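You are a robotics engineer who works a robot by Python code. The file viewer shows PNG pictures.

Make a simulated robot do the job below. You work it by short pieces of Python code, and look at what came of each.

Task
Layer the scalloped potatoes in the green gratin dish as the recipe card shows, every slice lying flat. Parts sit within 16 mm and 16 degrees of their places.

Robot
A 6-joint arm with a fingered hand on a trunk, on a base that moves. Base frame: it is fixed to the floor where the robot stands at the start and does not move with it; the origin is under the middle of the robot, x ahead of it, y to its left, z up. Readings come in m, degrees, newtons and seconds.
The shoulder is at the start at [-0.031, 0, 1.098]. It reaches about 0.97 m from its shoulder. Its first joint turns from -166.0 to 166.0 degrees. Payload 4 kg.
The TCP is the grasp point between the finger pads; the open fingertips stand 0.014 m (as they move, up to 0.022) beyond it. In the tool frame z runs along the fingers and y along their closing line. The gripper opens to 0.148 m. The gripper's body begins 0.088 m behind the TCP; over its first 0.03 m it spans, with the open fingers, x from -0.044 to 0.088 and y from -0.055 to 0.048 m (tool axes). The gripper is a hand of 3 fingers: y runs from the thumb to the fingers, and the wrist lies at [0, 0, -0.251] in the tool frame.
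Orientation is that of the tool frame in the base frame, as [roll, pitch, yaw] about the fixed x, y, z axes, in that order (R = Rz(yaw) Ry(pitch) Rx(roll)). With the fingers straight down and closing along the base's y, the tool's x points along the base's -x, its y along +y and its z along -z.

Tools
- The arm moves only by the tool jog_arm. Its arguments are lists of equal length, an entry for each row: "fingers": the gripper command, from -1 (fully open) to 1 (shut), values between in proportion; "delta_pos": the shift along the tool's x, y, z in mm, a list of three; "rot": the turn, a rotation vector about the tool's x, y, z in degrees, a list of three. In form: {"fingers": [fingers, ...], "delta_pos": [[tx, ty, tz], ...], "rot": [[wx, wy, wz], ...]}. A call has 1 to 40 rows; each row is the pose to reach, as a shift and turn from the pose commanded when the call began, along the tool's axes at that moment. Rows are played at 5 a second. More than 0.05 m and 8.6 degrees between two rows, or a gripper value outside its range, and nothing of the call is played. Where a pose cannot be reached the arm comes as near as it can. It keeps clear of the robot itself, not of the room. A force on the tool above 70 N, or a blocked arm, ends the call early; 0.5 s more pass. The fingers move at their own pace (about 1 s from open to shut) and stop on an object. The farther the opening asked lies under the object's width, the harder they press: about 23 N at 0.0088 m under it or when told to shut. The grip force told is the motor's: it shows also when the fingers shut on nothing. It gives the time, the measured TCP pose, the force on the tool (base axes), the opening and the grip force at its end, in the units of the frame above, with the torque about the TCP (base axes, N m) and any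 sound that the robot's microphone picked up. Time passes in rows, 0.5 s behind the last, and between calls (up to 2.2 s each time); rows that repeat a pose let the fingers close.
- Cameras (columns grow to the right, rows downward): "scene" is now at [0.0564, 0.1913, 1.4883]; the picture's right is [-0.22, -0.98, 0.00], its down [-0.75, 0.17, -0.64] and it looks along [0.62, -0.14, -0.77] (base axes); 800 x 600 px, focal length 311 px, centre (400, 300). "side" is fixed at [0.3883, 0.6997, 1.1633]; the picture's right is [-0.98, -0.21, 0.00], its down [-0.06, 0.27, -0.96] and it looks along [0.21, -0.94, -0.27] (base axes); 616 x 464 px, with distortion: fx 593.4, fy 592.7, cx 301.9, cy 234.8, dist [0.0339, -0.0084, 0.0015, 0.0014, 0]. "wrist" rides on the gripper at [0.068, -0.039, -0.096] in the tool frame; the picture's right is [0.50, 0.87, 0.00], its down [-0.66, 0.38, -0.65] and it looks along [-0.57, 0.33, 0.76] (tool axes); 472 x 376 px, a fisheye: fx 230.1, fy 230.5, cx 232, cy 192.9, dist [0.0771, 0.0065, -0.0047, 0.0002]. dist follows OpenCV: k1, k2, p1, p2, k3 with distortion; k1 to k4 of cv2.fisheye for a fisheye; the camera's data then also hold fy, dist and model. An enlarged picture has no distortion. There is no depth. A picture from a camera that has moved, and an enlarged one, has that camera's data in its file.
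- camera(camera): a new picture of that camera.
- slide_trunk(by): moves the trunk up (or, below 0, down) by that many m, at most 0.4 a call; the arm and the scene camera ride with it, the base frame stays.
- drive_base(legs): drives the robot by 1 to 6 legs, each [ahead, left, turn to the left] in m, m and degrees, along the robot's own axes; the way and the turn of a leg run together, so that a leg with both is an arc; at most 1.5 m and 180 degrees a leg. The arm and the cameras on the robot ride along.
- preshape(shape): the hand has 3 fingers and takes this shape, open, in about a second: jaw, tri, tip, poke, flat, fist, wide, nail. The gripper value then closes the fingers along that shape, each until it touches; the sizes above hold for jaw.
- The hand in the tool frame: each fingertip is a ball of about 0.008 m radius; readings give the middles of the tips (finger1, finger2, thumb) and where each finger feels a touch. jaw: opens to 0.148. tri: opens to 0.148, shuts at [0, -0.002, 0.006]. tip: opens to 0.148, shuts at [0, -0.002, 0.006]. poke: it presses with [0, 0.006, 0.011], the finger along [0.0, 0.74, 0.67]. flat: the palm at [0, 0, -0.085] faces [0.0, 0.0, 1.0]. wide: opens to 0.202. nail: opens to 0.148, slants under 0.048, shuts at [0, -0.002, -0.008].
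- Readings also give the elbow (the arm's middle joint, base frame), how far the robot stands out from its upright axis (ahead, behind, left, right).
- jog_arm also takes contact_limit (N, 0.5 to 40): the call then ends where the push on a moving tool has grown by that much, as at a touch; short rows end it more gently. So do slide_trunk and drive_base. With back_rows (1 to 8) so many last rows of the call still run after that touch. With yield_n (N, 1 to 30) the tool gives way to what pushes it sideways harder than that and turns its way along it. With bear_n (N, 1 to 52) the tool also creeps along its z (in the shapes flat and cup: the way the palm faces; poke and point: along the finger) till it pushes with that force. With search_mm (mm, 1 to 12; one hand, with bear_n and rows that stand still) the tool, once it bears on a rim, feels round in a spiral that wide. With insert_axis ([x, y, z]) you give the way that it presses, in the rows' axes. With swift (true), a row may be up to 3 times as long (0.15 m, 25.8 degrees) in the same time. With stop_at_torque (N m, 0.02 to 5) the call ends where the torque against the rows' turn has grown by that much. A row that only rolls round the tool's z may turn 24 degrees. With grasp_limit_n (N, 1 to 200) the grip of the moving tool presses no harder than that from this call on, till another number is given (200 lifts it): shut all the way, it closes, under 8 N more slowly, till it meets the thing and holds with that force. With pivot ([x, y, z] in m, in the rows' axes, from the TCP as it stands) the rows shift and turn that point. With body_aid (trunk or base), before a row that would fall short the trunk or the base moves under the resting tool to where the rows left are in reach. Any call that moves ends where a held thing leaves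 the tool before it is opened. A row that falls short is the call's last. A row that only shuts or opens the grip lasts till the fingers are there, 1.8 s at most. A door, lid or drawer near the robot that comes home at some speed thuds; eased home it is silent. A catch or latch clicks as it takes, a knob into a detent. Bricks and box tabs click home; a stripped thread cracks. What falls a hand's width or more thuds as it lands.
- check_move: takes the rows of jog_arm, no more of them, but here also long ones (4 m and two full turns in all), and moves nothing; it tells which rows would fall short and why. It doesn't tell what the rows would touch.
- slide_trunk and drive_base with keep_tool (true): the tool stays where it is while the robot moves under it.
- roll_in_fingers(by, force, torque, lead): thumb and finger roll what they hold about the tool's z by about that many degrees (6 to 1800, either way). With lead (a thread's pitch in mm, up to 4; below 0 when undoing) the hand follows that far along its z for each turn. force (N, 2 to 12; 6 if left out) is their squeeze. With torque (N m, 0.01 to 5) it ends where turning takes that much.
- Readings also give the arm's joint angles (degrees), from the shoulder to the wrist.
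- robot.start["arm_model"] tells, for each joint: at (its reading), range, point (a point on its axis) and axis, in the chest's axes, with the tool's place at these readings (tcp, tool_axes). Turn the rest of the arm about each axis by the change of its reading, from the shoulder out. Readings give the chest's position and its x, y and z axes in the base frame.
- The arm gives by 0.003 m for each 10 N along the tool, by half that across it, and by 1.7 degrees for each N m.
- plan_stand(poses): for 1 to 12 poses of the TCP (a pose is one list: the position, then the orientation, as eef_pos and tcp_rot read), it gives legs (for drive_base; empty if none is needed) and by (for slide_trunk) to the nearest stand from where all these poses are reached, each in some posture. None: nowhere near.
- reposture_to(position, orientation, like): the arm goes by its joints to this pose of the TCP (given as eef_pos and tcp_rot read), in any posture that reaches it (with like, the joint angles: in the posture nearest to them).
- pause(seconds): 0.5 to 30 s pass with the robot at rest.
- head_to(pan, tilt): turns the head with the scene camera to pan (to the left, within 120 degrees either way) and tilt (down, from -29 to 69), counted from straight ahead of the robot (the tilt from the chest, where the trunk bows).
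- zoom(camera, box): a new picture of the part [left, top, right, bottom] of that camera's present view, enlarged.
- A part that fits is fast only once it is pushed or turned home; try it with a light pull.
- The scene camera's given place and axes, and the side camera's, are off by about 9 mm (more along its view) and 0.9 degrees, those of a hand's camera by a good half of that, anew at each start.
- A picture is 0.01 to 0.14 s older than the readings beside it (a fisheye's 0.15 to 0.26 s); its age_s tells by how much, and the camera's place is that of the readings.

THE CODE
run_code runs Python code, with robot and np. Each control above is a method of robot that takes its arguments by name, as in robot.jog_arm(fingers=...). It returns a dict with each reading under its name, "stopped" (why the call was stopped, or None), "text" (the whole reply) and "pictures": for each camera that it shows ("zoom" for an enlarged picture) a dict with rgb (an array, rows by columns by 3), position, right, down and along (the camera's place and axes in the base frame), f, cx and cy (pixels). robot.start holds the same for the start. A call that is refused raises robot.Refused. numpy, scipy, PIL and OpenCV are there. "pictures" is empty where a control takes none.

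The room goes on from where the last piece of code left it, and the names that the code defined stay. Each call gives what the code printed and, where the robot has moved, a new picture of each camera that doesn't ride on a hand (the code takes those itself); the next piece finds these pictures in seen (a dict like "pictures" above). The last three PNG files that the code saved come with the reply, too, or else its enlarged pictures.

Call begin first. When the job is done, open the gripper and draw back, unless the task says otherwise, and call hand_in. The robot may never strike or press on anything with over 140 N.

Request:
begin()

```text
The code runs in /workdir/runs/start0.
clock: 0.0
eef_pos: [0.2468, -0.2428, 1.1627]
tcp_rot: [180.0, 0.0, -180.0]
contact_force: [0.8, -0.4, 1.2]
wrist_torque: [0.02, -0.02, 0.01]
width: 0.1479
grip_force: 0.0
shape: jaw
fingertips: [[0.0712, 0.0406, 0.0049], [-0.0711, 0.0412, 0.0061], [0.0009, -0.0823, 0.0061]]
joint angles: [47.2, -8.3, 0.0, 108.2, 6.8, 74.1, -138.7]
elbow: [0.0184, 0.0109, 1.471]
trunk travel left (down, up): [-0.25, 0.067]
robot x, y, heading: [-0.0009, 0.0021, -0.1]
stands out: [0.329, 0.293, 0.349, 0.333]
chest position: [-0.0617, 0.0005, 1.1025]
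chest axes: [[0.988, 0.0, -0.1542], [0.0, 1.0, 0.0], [0.1542, 0.0, 0.988]]
head pan, tilt: [-12.8, 50.5]
at 0 s; pictures: scene, side
```

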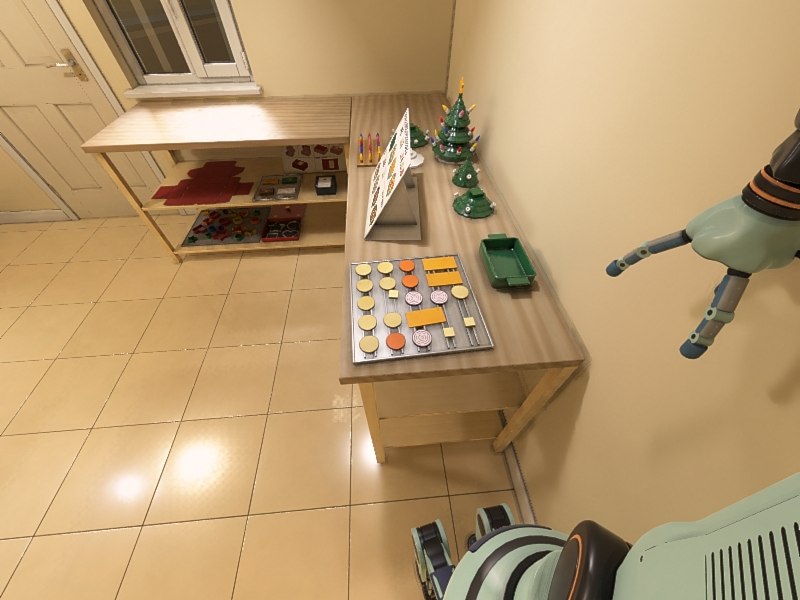

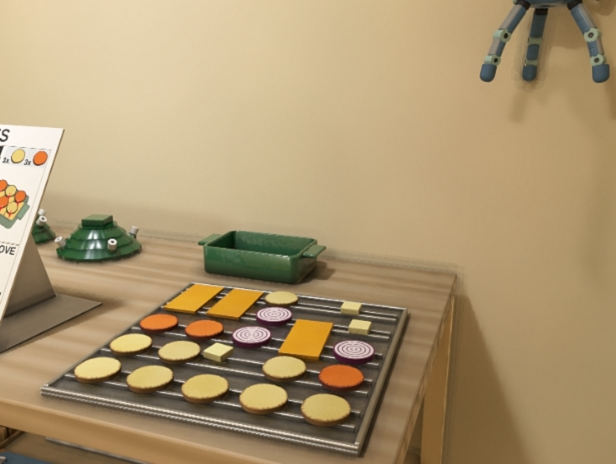

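```python
import json
print({k:v for k,v in robot.start.items() if k not in('pictures',)})
r=robot.zoom(camera='scene',box=[335,225,555,385])
r=robot.zoom(camera='scene',box=[335,90,515,245])
r=robot.zoom(camera='side',box=[0,110,150,360])
```

```text
{'stopped': None, 'text': 'clock: 0.0\neef_pos: [0.2468, -0.2428, 1.1627]\ntcp_rot: [180.0, 0.0, -180.0]\ncontact_force: [0.8, -0.4, 1.2]\nwrist_torque: [0.02, -0.02, 0.01]\nwidth: 0.1479\ngrip_force: 0.0\nshape: jaw\nfingertips: [[0.0712, 0.0406, 0.0049], [-0.0711, 0.0412, 0.0061], [0.0009, -0.0823, 0.0061]]\njoint angles: [47.2, -8.3, 0.0, 108.2, 6.8, 74.1, -138.7]\nelbow: [0.0184, 0.0109, 1.471]\ntrunk travel left (down, up): [-0.25, 0.067]\nrobot x, y, heading: [-0.0009, 0.0021, -0.1]\nstands out: [0.329, 0.293, 0.349, 0.333]\nchest position: [-0.0617, 0.0005, 1.1025]\nchest axes: [[0.988, 0.0, -0.1542], [0.0, 1.0, 0.0], [0.1542, 0.0, 0.988]]\nhead pan, tilt: [-12.8, 50.5]', 'clock': 0.0, 'eef_pos': [0.2468, -0.2428, 1.1627], 'tcp_rot': [180.0, 0.0, -180.0], 'contact_force': [0.8, -0.4, 1.2], 'wrist_torque': [0.02, -0.02, 0.01], 'width': 0.1479, 'grip_force': 0.0, 'shape': 'jaw', 'fingertips': [[0.0712, 0.0406, 0.0049], [-0.0711, 0.0412, 0.0061], [0.0009, -0.0823, 0.0061]], 'joint angles': [47.2, -8.3, 0.0, 108.2, 6.8, 74.1, -138.7], 'elbow': [0.0184, 0.0109, 1.471], 'trunk travel left (down, up)': [-0.25, 0.067], 'robot x, y, heading': [-0.0009, 0.0021, -0.1], 'stands out': [0.329, 0.293, 0.349, 0.333], 'chest position': [-0.0617, 0.0005, 1.1025], 'chest axes': [[0.988, 0.0, -0.1542], [0.0, 1.0, 0.0], [0.1542, 0.0, 0.988]], 'head pan, tilt': [-12.8, 50.5], 'arm_model': {'at': [47.17, -8.26, 0.0, 108.21, 6.76, 74.09, -138.69], 'range': [[-164.0, 164.0], [-84.0, 118.0], [0.0, 0.0], [2.0, 147.0], [-164.0, 164.0], [-115.0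, 115.0], [-172.0, 172.0]], 'point': [[0.03, 0.0, -0.1675], [0.03, 0.0, 0.0], [0.019, 0.0118, 0.1112], [0.019, 0.0119, 0.376], [0.0975, -0.0728, 0.3943], [0.2549, -0.2426, 0.3537], [0.2657, -0.2426, 0.2846]], 'axis': [[0.0, 0.0, -1.0], [0.7334, 0.6798, 0.0], [0.0, 0.0, 0.0], [0.7334, 0.6798, 0.0], [0.6696, -0.7224, -0.1728], [0.7421, 0.6602, 0.1159], [0.1543, -0.0001, -0.988]], 'slides': [False, False, False, False, False, False, False], 'tcp': [0.2936, -0.2426, 0.106], 'tool_axes': [[-0.988, -0.0001, -0.1543], [0.0, 1.0, -0.0001], [0.1543, -0.0001, -0.988]]}}
at 0 s; pictures: 002_zoom.png, 003_zoom.png, 004_zoom.png
```

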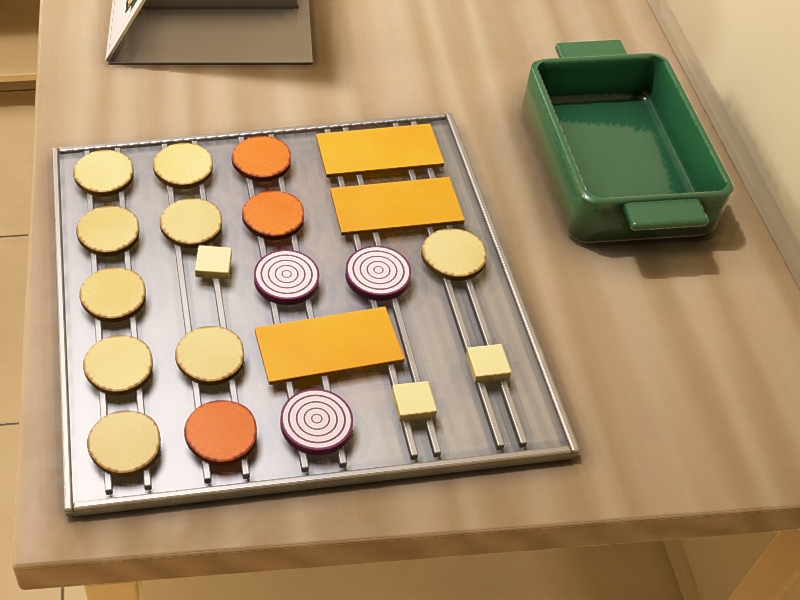

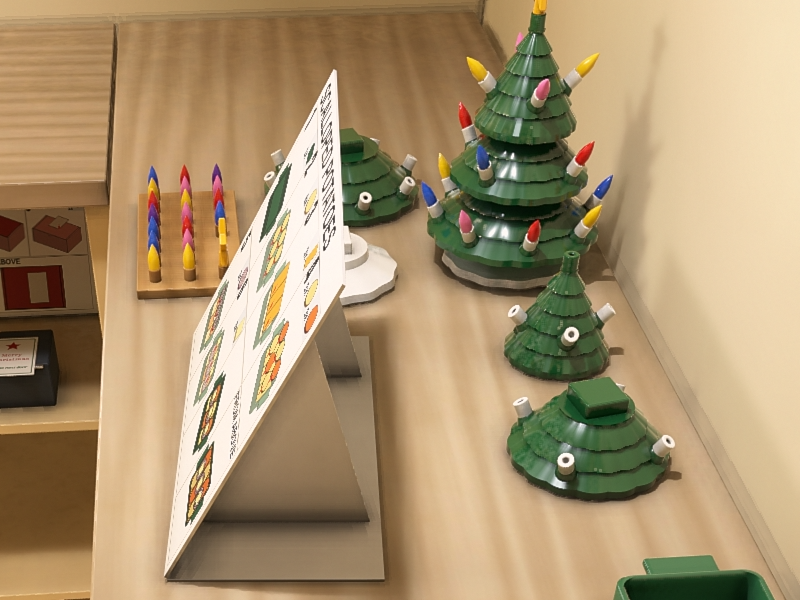

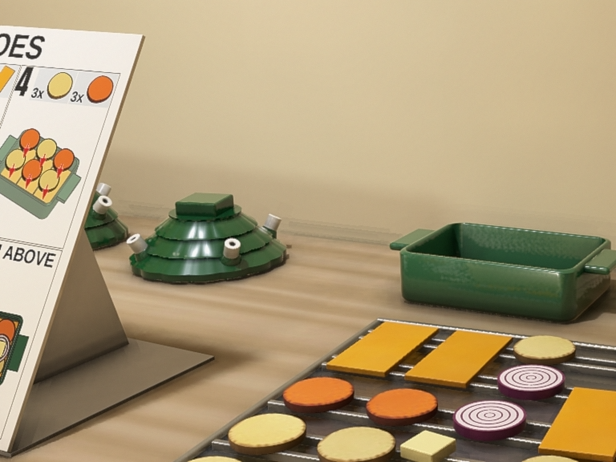

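```python
import cv2
from scipy.spatial.transform import Rotation as Rot
from PIL import Image
def ray(p,u,v):
    f=p['f'];fy=p.get('fy',f)
    if p.get('dist') is not None and len(p.get('dist'))>0:
        K=np.array([[f,0,p['cx']],[0,fy,p['cy']],[0,0,1.]])
        pt=np.array([[[u,v]]],float)
        if 'fish' in str(p.get('model','')):
            x,y=cv2.fisheye.undistortPoints(pt,K,np.array(p['dist'],float))[0,0]
        else:
            x,y=cv2.undistortPoints(pt,K,np.array(p['dist'],float))[0,0]
    else:
        x=(u-p['cx'])/f;y=(v-p['cy'])/fy
    d=np.array(p['right'])*x+np.array(p['down'])*y+np.array(p['along'])
    return np.array(p['position'],float),d/np.linalg.norm(d)
def onz(p,u,v,z):
    o,d=ray(p,u,v);return o+d*(z-o[2])/d[2]
def tri(obs):
    A=np.zeros((3,3));b=np.zeros(3);rs=[]
    for p,u,v in obs:
        o,d=ray(p,u,v);M=np.eye(3)-np.outer(d,d);A+=M;b+=M@o;rs.append((o,d))
    X=np.linalg.solve(A,b)
    return X,[float(np.linalg.norm(np.cross(X-o,d))) for o,d in rs]
def proj(p,X):
    X=np.atleast_2d(np.array(X,float))-np.array(p['position'])
    c=np.stack([X@np.array(p['right']),X@np.array(p['down']),X@np.array(p['along'])],1)
    f=p['f'];fy=p.get('fy',f)
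    K=np.array([[f,0,p['cx']],[0,fy,p['cy']],[0,0,1.]])
    if p.get('dist') is not None and len(p.get('dist'))>0:
        if 'fish' in str(p.get('model','')):
            return cv2.fisheye.projectPoints(c.reshape(-1,1,3),np.zeros(3),np.zeros(3),K,np.array(p['dist'],float))[0].reshape(-1,2)
        return cv2.projectPoints(c,np.zeros(3),np.zeros(3),K,np.array(p['dist'],float))[0].reshape(-1,2)
    return np.stack([c[:,0]/c[:,2]*f+p['cx'],c[:,1]/c[:,2]*fy+p['cy']],1)
np.set_printoptions(precision=4,suppress=True)
S0=robot.start['pictures']['scene'];D0=robot.start['pictures']['side']
print({k:v for k,v in S0.items() if k!='rgb'});print({k:v for k,v in D0.items() if k!='rgb'})
for n,a,b in [('orange near',(396,341),(341,375)),('pot',(369,343),(326,406)),('pot far',(363,269),(98,368)),('potR',(459,291),(281,298)),('tablecorner',(585,360),(457,273))]:
    print(n,tri([(S0,*a),(D0,*b)]))
for n,a in [('tabFL',(340,378)),('tab far left',(352,96)),('tab far right',(445,93)),('t2 left',(83,147)),('t2 right',(348,140)),('card bl',(365,239)),('card br',(421,240))]:
    print(n,onz(S0,*a,0.78))
for n,a in [('leg',(381,462)),('leg2',(497,450)),('leg3',(178,262))]:
    print(n,onz(S0,*a,0.0))
```

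```text
{'position': array([0.0564, 0.1913, 1.4883]), 'right': array([-0.221 , -0.9753,  0.    ]), 'down': array([-0.7527,  0.1706, -0.6359]), 'along': array([ 0.6201, -0.1405, -0.7718]), 'f': 310.6, 'cx': 400.0, 'cy': 300.0, 'age_s': 0.049}
{'position': array([0.3883, 0.6997, 1.1633]), 'right': array([-0.9767, -0.2147,  0.    ]), 'down': array([-0.0584,  0.2656, -0.9623]), 'along': array([ 0.2066, -0.9399, -0.2719]), 'f': 593.4, 'cx': 301.9, 'cy': 234.8, 'fy': 592.7, 'dist': array([ 0.0339, -0.0084,  0.0015,  0.0014,  0.    ]), 'model': 'radial', 'age_s': 0.053}
orange near (array([0.4682, 0.1083, 0.8281]), [0.006825018287486288, 0.00682501828748636])
pot (array([0.4745, 0.1753, 0.83  ]), [0.005334864491597391, 0.005334864491597302])
pot far (array([0.7403, 0.1527, 0.8279]), [0.0078359874057208, 0.007835987405720755])
potR (array([ 0.5913, -0.1012,  0.8272]), [0.006627703073266047, 0.006627703073265953])
tablecorner (array([ 0.3268, -0.3394,  0.8047]), [0.00796670307025057, 0.007966703070250684])
tabFL [0.4167 0.2603 0.78  ]
tab far left [ 2.3537 -0.0124  0.78  ]
tab far right [ 2.2743 -0.6137  0.78  ]
t2 left [1.9353 1.382  0.78  ]
t2 right [1.7223 0.0875 0.78  ]
card bl [0.9245 0.1211 0.78  ]
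card br [ 0.8756 -0.07    0.78  ]
leg [0.3815 0.2023 0.    ]
leg2 [ 0.3152 -0.309   0.    ]
leg3 [1.9224 1.3402 0.    ]
at 0 s; pictures: none, as the robot has not moved
```

```python
def save(p,name):
    Image.fromarray(np.asarray(p['rgb']).astype(np.uint8)).save(name)
r=robot.head_to(pan=60,tilt=45);print(r['text']);print(r['pictures'].keys())
p=robot.camera(camera='scene')['pictures']['scene'];save(p,'a.png')
r=robot.head_to(pan=-60,tilt=65)
p=robot.camera(camera='scene')['pictures']['scene'];save(p,'b.png');PB=p
print(p['position'])
p=robot.camera(camera='wrist')['pictures']['wrist'];save(p,'c.png');print({k:v for k,v in p.items() if k!='rgb'})
r=robot.head_to(pan=0,tilt=50)
```

```text
clock: 1.9
eef_pos: [0.2468, -0.2428, 1.1627]
tcp_rot: [180.0, 0.0, -180.0]
contact_force: [0.1, 0.3, 0.6]
wrist_torque: [-0.03, -0.03, 0.0]
width: 0.1479
grip_force: 0.1
shape: jaw
fingertips: [[0.0712, 0.0406, 0.0049], [-0.0711, 0.0412, 0.0061], [0.0009, -0.0823, 0.0061]]
joint angles: [47.2, -8.3, 0.0, 108.2, 6.8, 74.1, -138.7]
elbow: [0.0184, 0.0109, 1.471]
trunk travel left (down, up): [-0.25, 0.067]
robot x, y, heading: [-0.0009, 0.0021, -0.1]
stands out: [0.329, 0.293, 0.413, 0.333]
chest position: [-0.0617, 0.0005, 1.1025]
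chest axes: [[0.988, 0.0, -0.1542], [0.0, 1.0, 0.0], [0.1542, 0.0, 0.988]]
head pan, tilt: [59.9, 45.0]
dict_keys([])
[0.007  0.1527 1.4692]
{'position': array([ 0.1775, -0.281 ,  1.2574]), 'right': array([-0.4987,  0.8667,  0.0016]), 'down': array([0.6564, 0.3765, 0.6537]), 'along': array([ 0.566 ,  0.327 , -0.7568]), 'f': 230.1, 'cx': 232.0, 'cy': 192.9, 'fy': 230.5, 'dist': array([ 0.0771,  0.0065, -0.0047,  0.0002]), 'model': 'fisheye', 'age_s': 0.207}
at 6 s; pictures: scene, side, a.png, b.png, c.png
```

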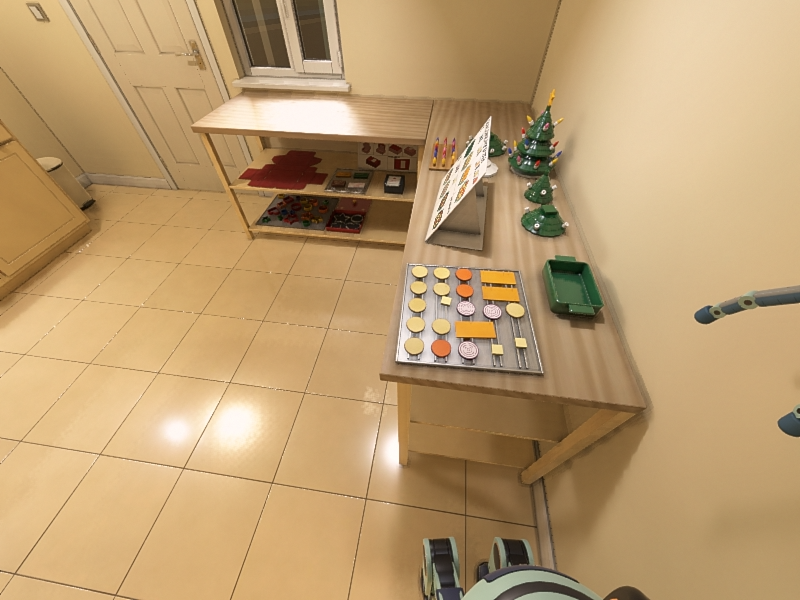

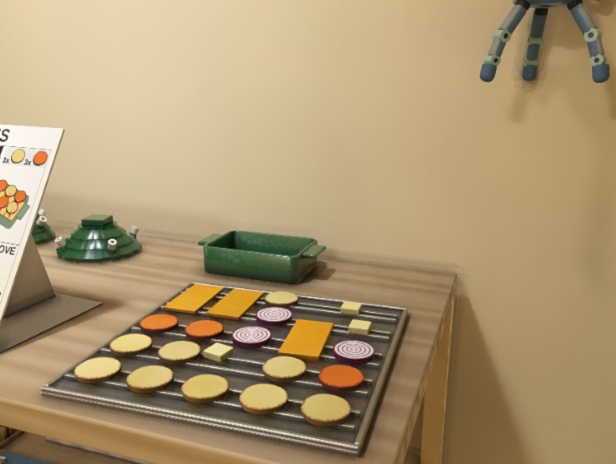

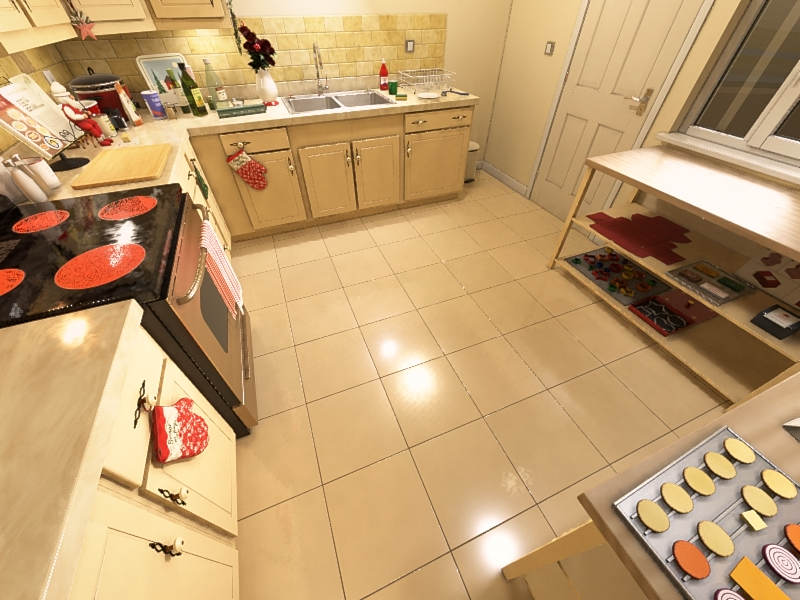

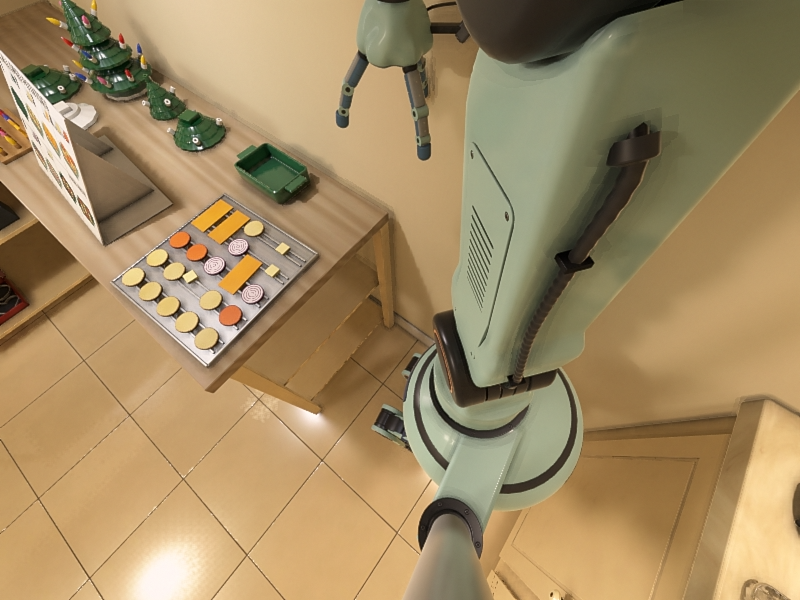

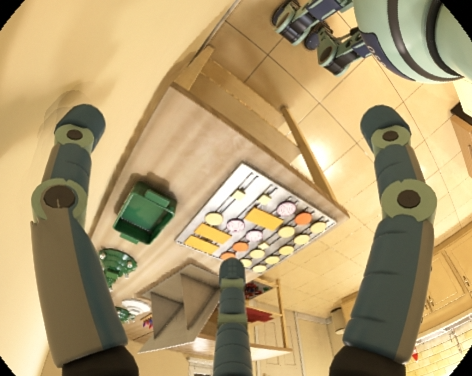

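```python
r=robot.head_to(pan=60,tilt=45)
PA=robot.camera(camera='scene')['pictures']['scene']
print(PA['position'])
for n,a,z in [('cab base',(238,540),0.1),('cab base2',(236,437),0.1),('stove base',(257,425),0.05),('stove base2',(248,310),0.05),('counter corner',(143,302),0.9),('counter edge',(70,590),0.9),('stove handle',(190,300),0.8),('far cab',(232,240),0.0),('far cab2',(462,195),0.0),('leg',(505,575),0),('t2 leg',(550,267),0),('tab corner',(577,498),0.81),('knob',(178,547),0.7),('mitt',(207,440),0.6)]:
    print(n,onz(PA,*a,z))
for n,a,z in [('counter',(765,398),0.9),('counter',(690,595),0.9),('wheel',(375,428),0.1),('wheel',(405,365),0.1),('leg',(318,412),0),('leg',(390,325),0),('tabcorner',(211,388),.81),('tabcorner',(389,212),.81)]:
    print(n,onz(PB,*a,z))
for n,a,z in [('wheel',(412,530),0.1),('wheel',(440,521),0.1),('wheel',(510,504),0.1),('wall base',(520,480),0.0)]:
    print(n,onz(S0,*a,z))
r=robot.head_to(pan=118,tilt=60)
PC=robot.camera(camera='scene')['pictures']['scene'];print(r['text'],PC['position'])
```

```text
[0.0191 0.2882 1.4966]
cab base [-0.3946  0.7331  0.1   ]
cab base2 [-0.3361  1.118   0.1   ]
stove base [-0.2537  1.1565  0.05  ]
stove base2 [-0.1408  1.945   0.05  ]
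counter corner [-0.2858  1.1441  0.9   ]
counter edge [-0.3721  0.5377  0.9   ]
stove handle [-0.2082  1.2232  0.8   ]
far cab [-0.0998  2.9088  0.    ]
far cab2 [2.0824 2.5793 0.    ]
leg [0.3923 0.1753 0.    ]
t2 leg [1.9339 1.315  0.    ]
tab corner [0.3873 0.2497 0.81  ]
knob [-0.3238  0.5909  0.7   ]
mitt [-0.281   0.8531  0.6   ]
counter [-0.5117 -0.2357  0.9   ]
counter [-0.4395  0.113   0.9   ]
wheel [0.1277 0.1479 0.1   ]
wheel [ 0.1499 -0.138   0.1   ]
leg [0.392  0.2192 0.    ]
leg [ 0.3261 -0.2972  0.    ]
tabcorner [0.3993 0.2556 0.81  ]
tabcorner [ 0.3193 -0.3267  0.81  ]
wheel [0.1169 0.1334 0.1   ]
wheel [0.12   0.0272 0.1   ]
wheel [ 0.1118 -0.2451  0.1   ]
wall base [ 0.185  -0.3548  0.    ]
clock: 9.3
eef_pos: [0.2468, -0.2428, 1.1627]
tcp_rot: [180.0, 0.0, -180.0]
contact_force: [-0.6, 0.1, 0.2]
wrist_torque: [-0.01, 0.01, 0.03]
width: 0.1479
grip_force: 0.0
shape: jaw
fingertips: [[0.0712, 0.0406, 0.0049], [-0.0711, 0.0412, 0.0061], [0.0009, -0.0823, 0.0061]]
joint angles: [47.2, -8.3, 0.0, 108.2, 6.8, 74.1, -138.7]
elbow: [0.0184, 0.0109, 1.471]
trunk travel left (down, up): [-0.25, 0.067]
robot x, y, heading: [-0.0009, 0.0021, -0.1]
stands out: [0.329, 0.293, 0.413, 0.333]
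chest position: [-0.0617, 0.0005, 1.1025]
chest axes: [[0.988, 0.0, -0.1541], [0.0, 1.0, 0.0], [0.1541, 0.0, 0.988]]
head pan, tilt: [118.1, 59.9] [-0.0606  0.2746  1.4753]
at 9 s; pictures: scene, side
```

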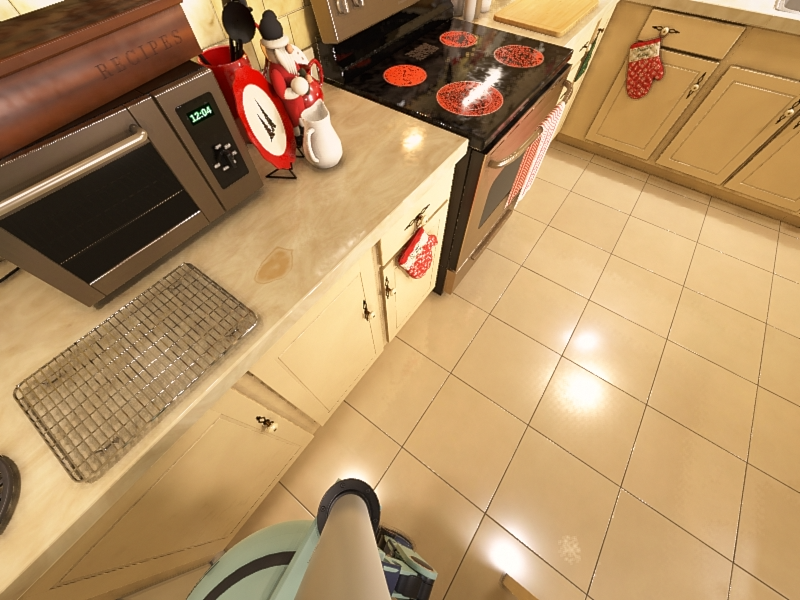

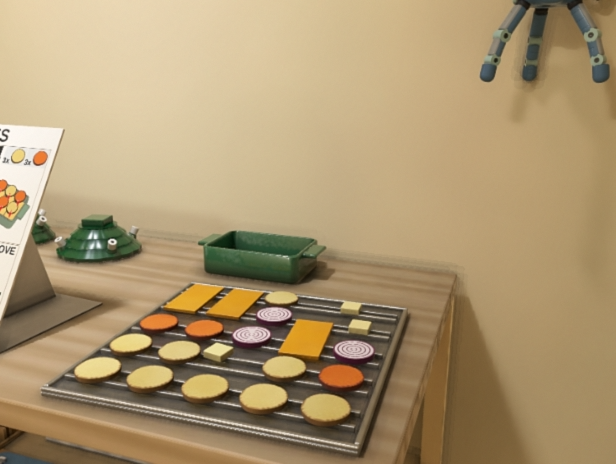

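```python
r=robot.head_to(pan=0,tilt=50)
r=robot.drive_base(legs=[[0.09,0.65,0],[0.05,0.2,0],[0.55,-0.05,0]])
print(r['text'])
r=robot.head_to(pan=-50,tilt=35)
```

```text
clock: 22.9
eef_pos: [0.9381, 0.5501, 1.1618]
tcp_rot: [-180.0, 0.0, 179.8]
contact_force: [0.5, 0.5, 0.5]
wrist_torque: [-0.01, -0.03, 0.03]
width: 0.1479
grip_force: 0.0
shape: jaw
fingertips: [[0.0712, 0.0406, 0.0049], [-0.0711, 0.0412, 0.0061], [0.0009, -0.0823, 0.0061]]
joint angles: [47.2, -8.3, 0.0, 108.2, 6.8, 74.1, -138.7]
elbow: [0.7101, 0.8052, 1.4706]
trunk travel left (down, up): [-0.25, 0.067]
robot x, y, heading: [0.6922, 0.7946, -0.6]
stands out: [0.329, 0.293, 0.335, 0.333]
chest position: [0.6325, 0.7945, 1.1034]
chest axes: [[0.988, -0.0061, -0.1545], [0.0061, 1.0, -0.0001], [0.1545, -0.0008, 0.988]]
head pan, tilt: [0.0, 50.0]
at 24 s; pictures: scene, side
```

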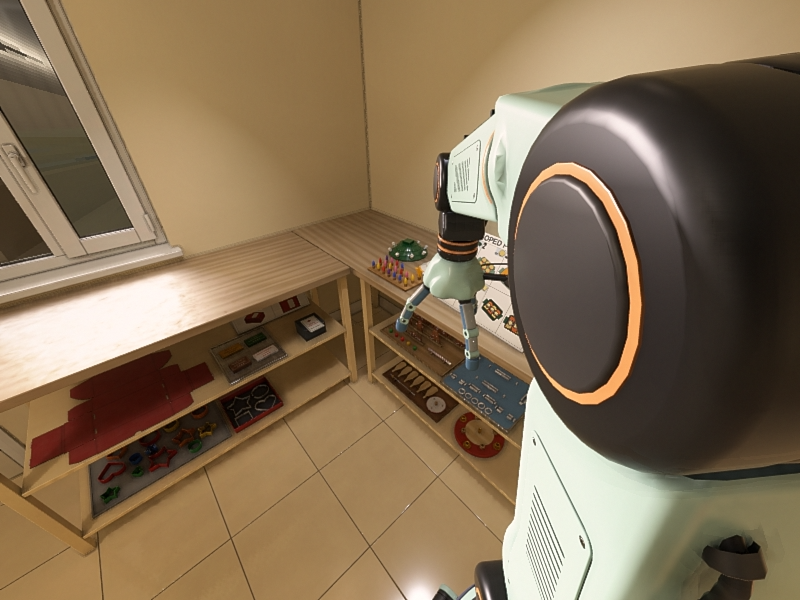

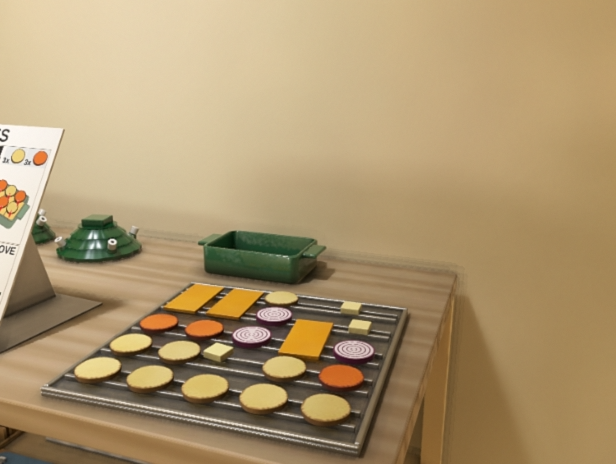

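```python
r=robot.drive_base(legs=[[0.1,-0.05,0],[0,0,-97.4]])
print(r['text'])
r=robot.head_to(pan=8,tilt=38)
```

```text
clock: 29.6
eef_pos: [0.5215, 0.5298, 1.1622]
tcp_rot: [-180.0, 0.1, 82.7]
contact_force: [0.6, 0.3, 0.4]
wrist_torque: [-0.02, 0.0, -0.01]
width: 0.1479
grip_force: 0.1
shape: jaw
fingertips: [[0.0712, 0.0406, 0.0049], [-0.0711, 0.0412, 0.0061], [0.0009, -0.0823, 0.0061]]
joint angles: [47.2, -8.3, 0.0, 108.2, 6.8, 74.1, -138.7]
elbow: [0.801, 0.7239, 1.4721]
trunk travel left (down, up): [-0.25, 0.067]
robot x, y, heading: [0.7921, 0.7392, -97.3]
stands out: [0.329, 0.293, 0.362, 0.333]
chest position: [0.8, 0.8029, 1.1027]
chest axes: [[-0.1262, -0.98, -0.1542], [0.9918, -0.1277, -0.0001], [-0.0196, -0.1529, 0.988]]
head pan, tilt: [-49.9, 35.0]
at 31 s; pictures: scene, side
```

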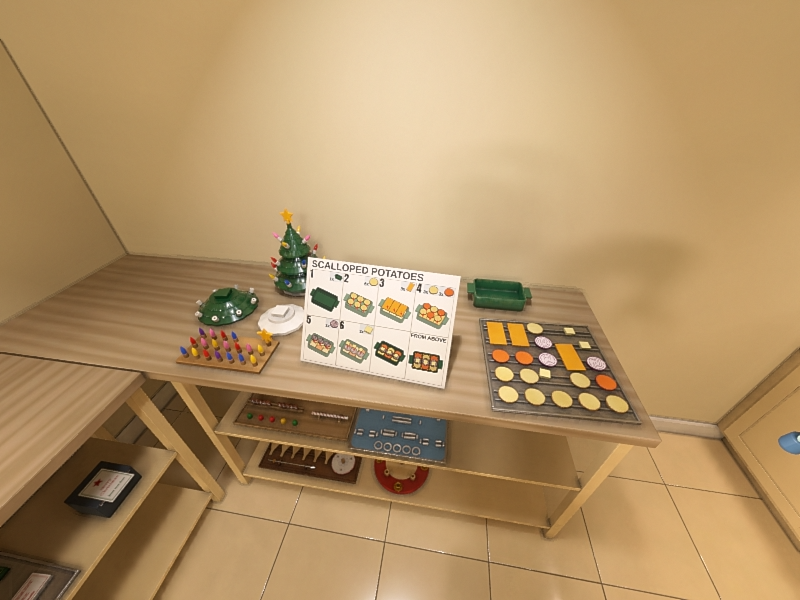

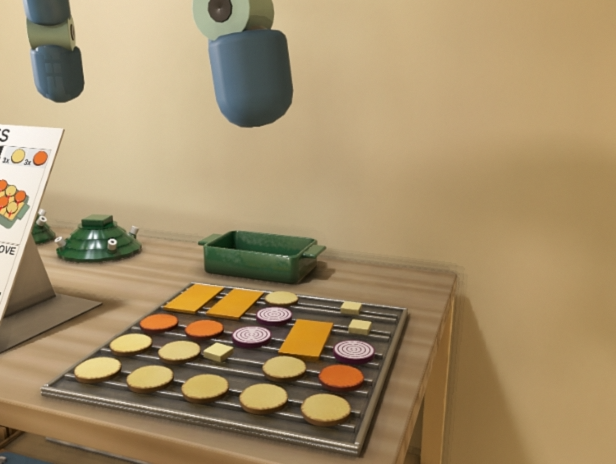

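```python
S1=seen['scene']
CZ=robot.zoom(camera='scene',box=[285,250,475,395])['pictures']['zoom']
CZ1=robot.zoom(camera='scene',box=[335,270,465,335])['pictures']['zoom']
CZ2=robot.zoom(camera='scene',box=[300,312,455,392])['pictures']['zoom']
```

```text
at 31 s; pictures: 024_zoom.png, 025_zoom.png, 026_zoom.png
```

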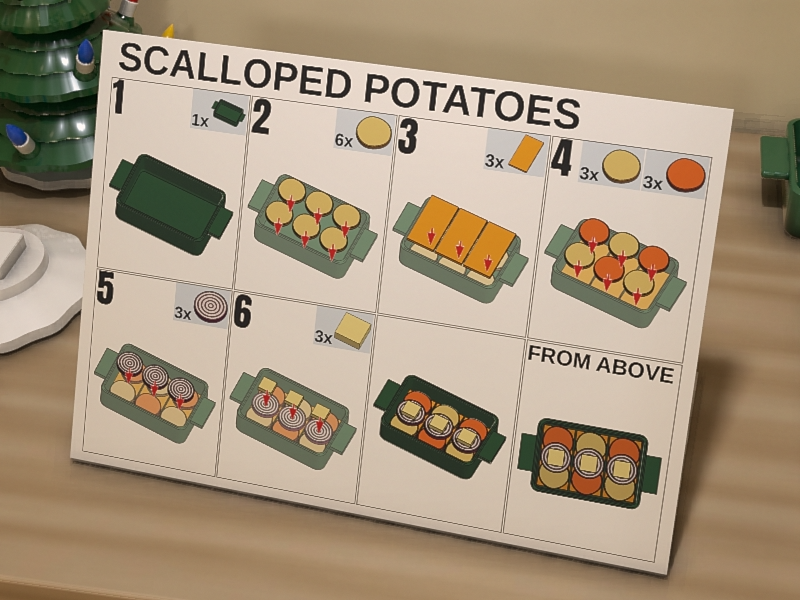

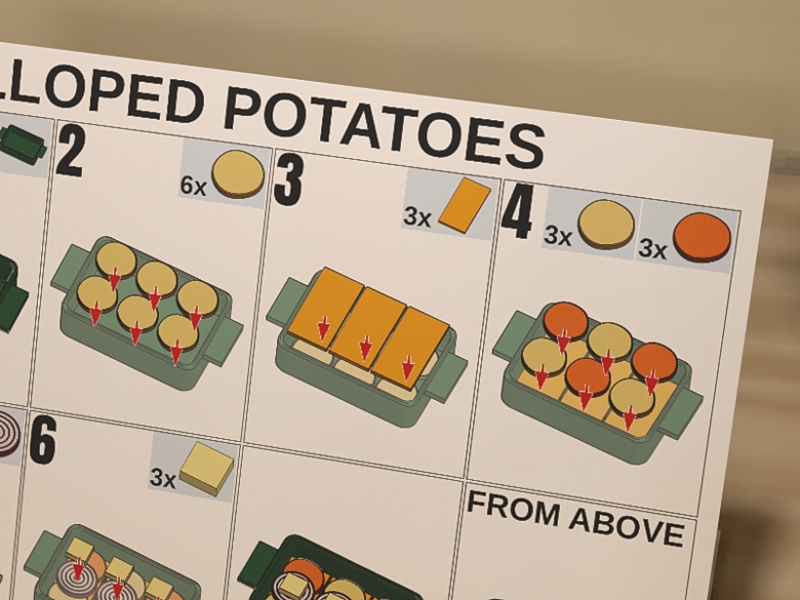

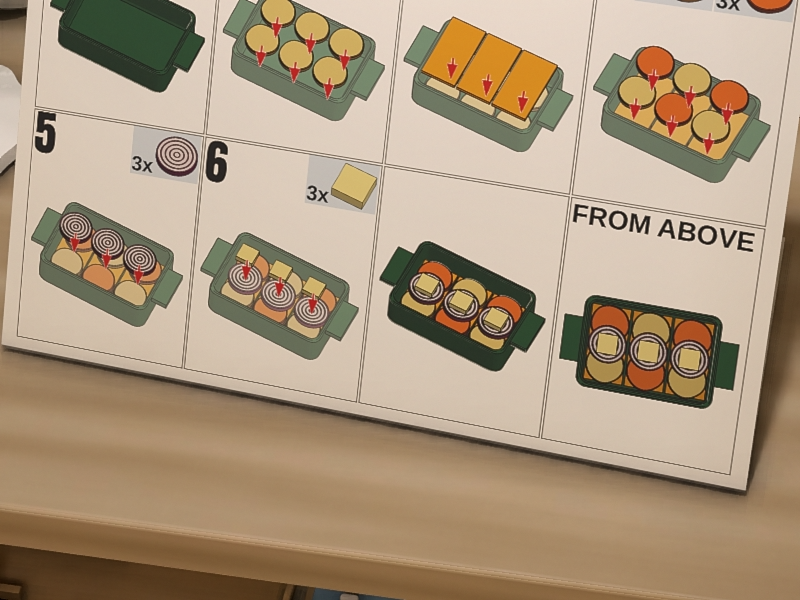

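```python
CZ3=robot.zoom(camera='scene',box=[400,335,456,385])['pictures']['zoom']
DZ1=robot.zoom(camera='scene',box=[450,260,550,335])['pictures']['zoom']
TZ1=robot.zoom(camera='scene',box=[470,305,650,440])['pictures']['zoom']
```

```text
at 31 s; pictures: 027_zoom.png, 028_zoom.png, 029_zoom.png
```

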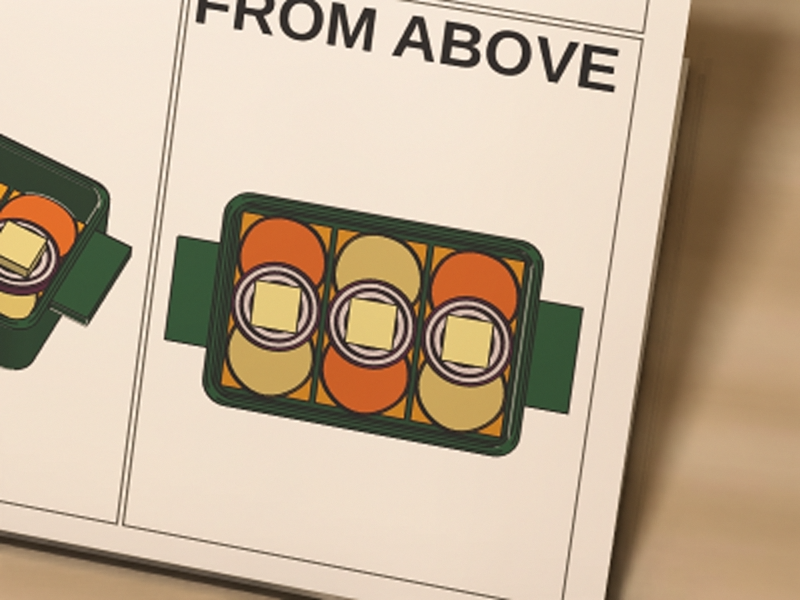

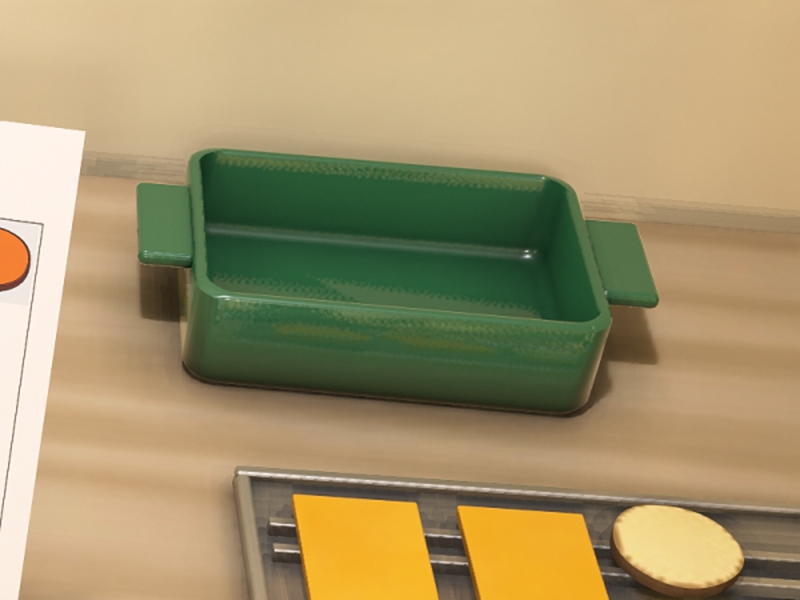

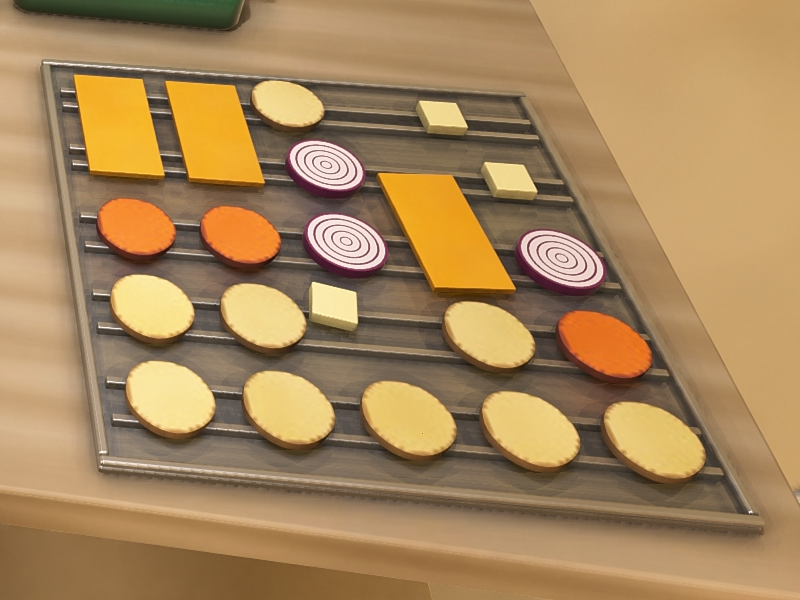

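```python
ST={'r':None,'g':-1.0}
def upd(r):
    ST['r']=r;return r
def pose():
    r=ST['r'];return np.array(r['eef_pos'],float),Rot.from_euler('xyz',r['tcp_rot'],degrees=True)
def Rdown(yaw):
    # yaw = direction (deg, base frame) in which the THUMB lies from the TCP
    a=np.radians(yaw);y=-np.array([np.cos(a),np.sin(a),0]);z=np.array([0,0,-1.]);x=np.cross(y,z)
    return Rot.from_matrix(np.stack([x,y,z],1))
def thumbyaw():
    y=-pose()[1].as_matrix()[:,1];return np.degrees(np.arctan2(y[1],y[0]))
def rows_to(p,R=None,step=0.03,astep=7,g=None,hold=0,ease=True):
    p0,R0=pose()
    if R is None:R=R0
    d=R0.inv().apply(np.array(p,float)-p0)*1000;w=(R0.inv()*R).as_rotvec(degrees=True)
    n=int(max(1,np.ceil(np.linalg.norm(d)/1000/step),np.ceil(np.linalg.norm(w)/astep)))
    ts=list(np.arange(1,n+1)/n)+[1.0]*hold
    g=ST['g'] if g is None else g
    return dict(fingers=[float(g)]*len(ts),delta_pos=[(d*t).tolist() for t in ts],rot=[(w*t).tolist() for t in ts])
def brief(r):
    print('t',r['clock'],'pos',r['eef_pos'],'rot',r['tcp_rot'],'F',r['contact_force'],'w',r['width'],'gf',r['grip_force'],'stop',r['stopped'])
def goto(p,R=None,step=0.03,astep=7,g=None,hold=0,q=False,**kw):
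    rows=rows_to(p,R,step,astep,g,hold)
    if g is not None:ST['g']=g
    r=upd(robot.jog_arm(**rows,**kw))
    if not q or r['stopped']:brief(r)
    return r
r=upd(robot.drive_base(legs=[[0,0,89.3]]));brief(r);print(r['robot x, y, heading'])
x,y,h=r['robot x, y, heading'];Rh=Rot.from_euler('z',h,degrees=True)
tgt=np.array([x,y,0])+Rh.apply([0.36,-0.06,1.13])
print(robot.check_move(**rows_to(tgt))['text'])
r=goto(tgt);print(r['text'])
```

```text
t 35.4 pos [1.0023, 0.4688, 1.1635] rot [-179.9, 0.0, 171.9] F [-0.3, -0.7, 0.0] w 0.1479 gf 0.0 stop None
[0.7941, 0.7445, -8.2]
every row is in reach
fingertips at the last pose, as now bent (base frame): [[1.077, 0.684, 1.123], [1.218, 0.664, 1.123], [1.13, 0.552, 1.123]]
t 37.5 pos [1.1406, 0.633, 1.1304] rot [-179.9, -0.1, 171.9] F [0.2, -0.2, -0.1] w 0.1479 gf 0.0 stop None
clock: 37.5
eef_pos: [1.1406, 0.633, 1.1304]
tcp_rot: [-179.9, -0.1, 171.9]
contact_force: [0.2, -0.2, -0.1]
wrist_torque: [0.04, -0.01, 0.02]
width: 0.1479
grip_force: 0.0
shape: jaw
fingertips: [[0.0712, 0.0406, 0.0049], [-0.0711, 0.0412, 0.0061], [0.0009, -0.0823, 0.0061]]
joint angles: [9.8, -5.4, 0.0, 107.8, 1.4, 68.9, -100.1]
elbow: [0.8191, 0.7402, 1.4697]
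joints allow a turn about the tool's z of: [270.0, -70.0]
trunk travel left (down, up): [-0.25, 0.067]
robot x, y, heading: [0.7942, 0.7445, -8.2]
stands out: [0.443, 0.293, 0.33, 0.26]
chest position: [0.734, 0.7523, 1.1026]
chest axes: [[0.9782, -0.1391, -0.1543], [0.1408, 0.99, 0.0], [0.1527, -0.0217, 0.988]]
head pan, tilt: [8.1, 37.9]
at 37 s; pictures: scene, side
```

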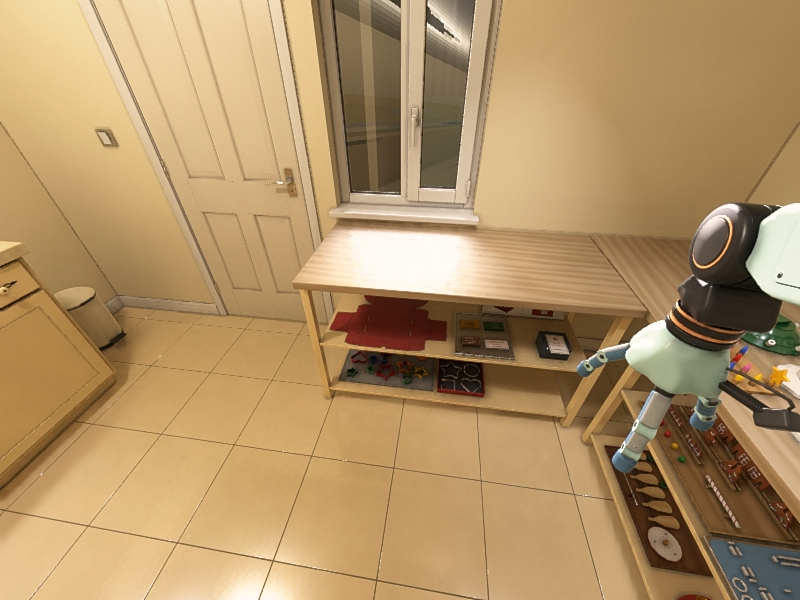

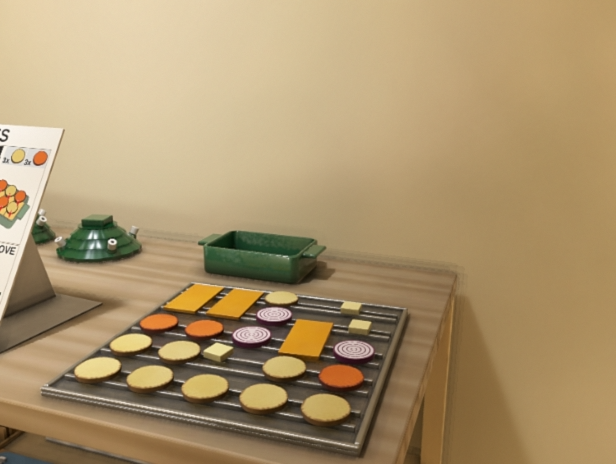

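```python
T0=np.array([0.395,0.252]);TU=np.array([np.cos(np.radians(-8)),np.sin(np.radians(-8))]);TV=np.array([-TU[1],TU[0]])
def tuv(p):d=np.array(p[:2])-T0;return np.array([d@TU,d@TV])
def drive_to(u,v,hd=-8):
    x,y,h=ST['r']['robot x, y, heading'];t=T0+u*TU+v*TV
    d=Rot.from_euler('z',-h,degrees=True).apply([t[0]-x,t[1]-y,0])
    r=upd(robot.drive_base(legs=[[float(d[0]),float(d[1]),float(hd-h)]]));print(r['robot x, y, heading'],tuv(r['robot x, y, heading']),r['stopped']);return r
robot.head_to(pan=-10,tilt=55)
drive_to(-0.36,0.53)
drive_to(-0.36,-0.27)
print(ST['r']['text'])
```

```text
[0.1159, 0.8246, -8.0] [-0.3561  0.5282] None
[-0.0051, 0.027, -8.0] [-0.3649 -0.2785] None
clock: 50.1
eef_pos: [0.343, -0.0809, 1.1293]
tcp_rot: [180.0, 0.0, 171.7]
contact_force: [-0.9, 0.0, -0.1]
wrist_torque: [0.0, 0.0, 0.01]
width: 0.1479
grip_force: 0.1
shape: jaw
fingertips: [[0.0712, 0.0406, 0.0049], [-0.0711, 0.0412, 0.0061], [0.0009, -0.0823, 0.0061]]
joint angles: [9.9, -5.5, 0.0, 107.9, 1.6, 68.8, -100.4]
elbow: [0.0245, 0.0243, 1.4716]
trunk travel left (down, up): [-0.25, 0.067]
robot x, y, heading: [-0.0051, 0.027, -8.0]
stands out: [0.443, 0.293, 0.346, 0.26]
chest position: [-0.0651, 0.0385, 1.1018]
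chest axes: [[0.9779, -0.1413, -0.1539], [0.143, 0.9897, -0.0002], [0.1524, -0.0218, 0.9881]]
head pan, tilt: [-10.0, 55.0]
at 50 s; pictures: scene, side
```

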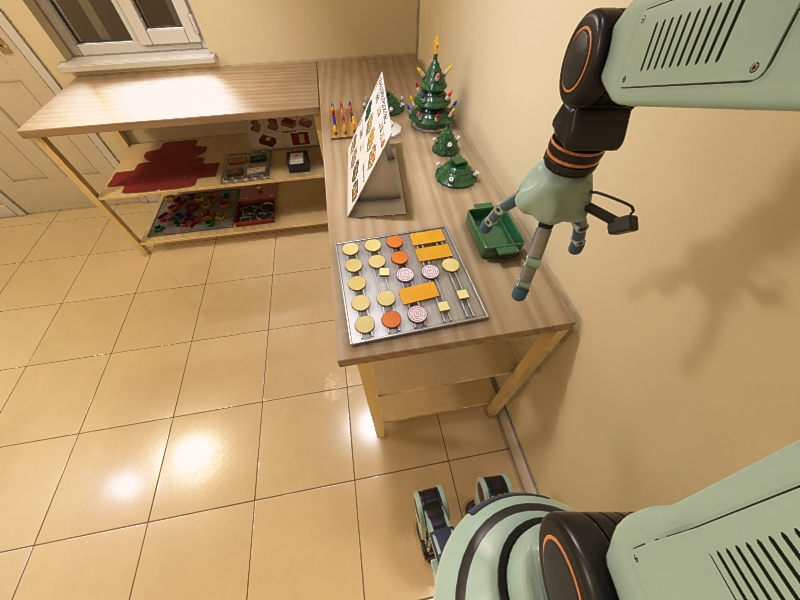

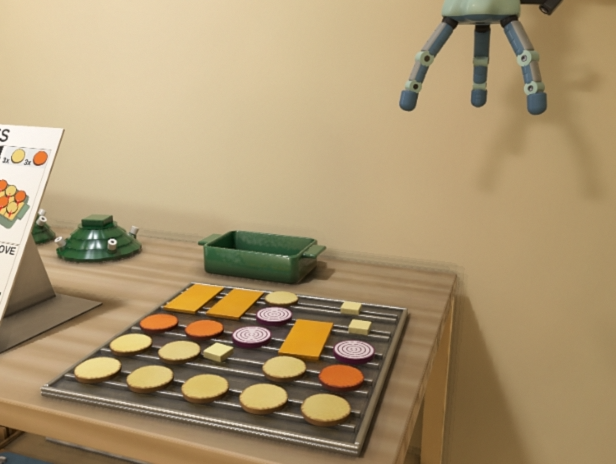

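```python
Z0=robot.zoom(camera='scene',box=[325,190,545,355])['pictures']['zoom']
def P6(p,R):return list(map(float,p))+R.as_euler('xyz',degrees=True).tolist()
def chk(p,R):
    p0,R0=pose();d=R0.inv().apply(np.array(p,float)-p0)*1000;w=(R0.inv()*R).as_rotvec(degrees=True)
    return robot.check_move(fingers=[ST['g']],delta_pos=[d.tolist()],rot=[w.tolist()])['text']
R=pose()[1]
ps=[[0.76,-0.29,0.82],[0.76,-0.29,0.95],[0.745,0.155,0.83],[0.745,0.155,0.95],[0.44,-0.1,0.83],[0.47,0.175,0.83]]
for p in ps:print(p,chk(p,R))
print(robot.plan_stand(poses=[P6(p,R) for p in ps])['text'])
```

```text
[0.76, -0.29, 0.82] would fall short: row 1 (row 1: the arm is stretched; short by 0.165 m and 0.0 degrees; no clear posture reaches the last pose from here; it does with the base 0.2 m ahead and 0.0 to the left; with body_aid the robot looks for a place from which the rows are in reach)
fingertips at the last pose, as now bent (base frame): [[0.695, -0.24, 0.814], [0.835, -0.26, 0.814], [0.748, -0.372, 0.814]]
[0.76, -0.29, 0.95] would fall short: row 1 (row 1: the arm is stretched; short by 0.164 m and 0.0 degrees; no clear posture reaches the last pose from here; it does with the base 0.3 m ahead and 0.0 to the left; with body_aid the robot looks for a place from which the rows are in reach)
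fingertips at the last pose, as now bent (base frame): [[0.695, -0.24, 0.944], [0.835, -0.26, 0.944], [0.748, -0.372, 0.944]]
[0.745, 0.155, 0.83] would fall short: row 1 (row 1: the arm is stretched; short by 0.084 m and 0.0 degrees; no clear posture reaches the last pose from here; it does with the base 0.2 m ahead and 0.0 to the left; it does with the tool turned by [-4.0, -30.0, 0.0] degrees about the base axes; with body_aid the robot looks for a place from which the rows are in reach)
fingertips at the last pose, as now bent (base frame): [[0.679, 0.205, 0.824], [0.82, 0.185, 0.824], [0.732, 0.073, 0.824]]
[0.745, 0.155, 0.95] would fall short: row 1 (row 1: the arm is stretched; short by 0.091 m and 0.0 degrees; no clear posture reaches the last pose from here; it does with the base 0.2 m ahead and 0.0 to the left; with body_aid the robot looks for a place from which the rows are in reach)
fingertips at the last pose, as now bent (base frame): [[0.679, 0.205, 0.944], [0.82, 0.185, 0.944], [0.732, 0.073, 0.944]]
[0.44, -0.1, 0.83] every row is in reach
fingertips at the last pose, as now bent (base frame): [[0.375, -0.05, 0.824], [0.515, -0.07, 0.824], [0.427, -0.182, 0.824]]
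[0.47, 0.175, 0.83] every row is in reach
fingertips at the last pose, as now bent (base frame): [[0.404, 0.225, 0.824], [0.545, 0.205, 0.824], [0.457, 0.093, 0.824]]
legs: None
by: None
at 50 s; pictures: scene, side, 038_zoom.png
```

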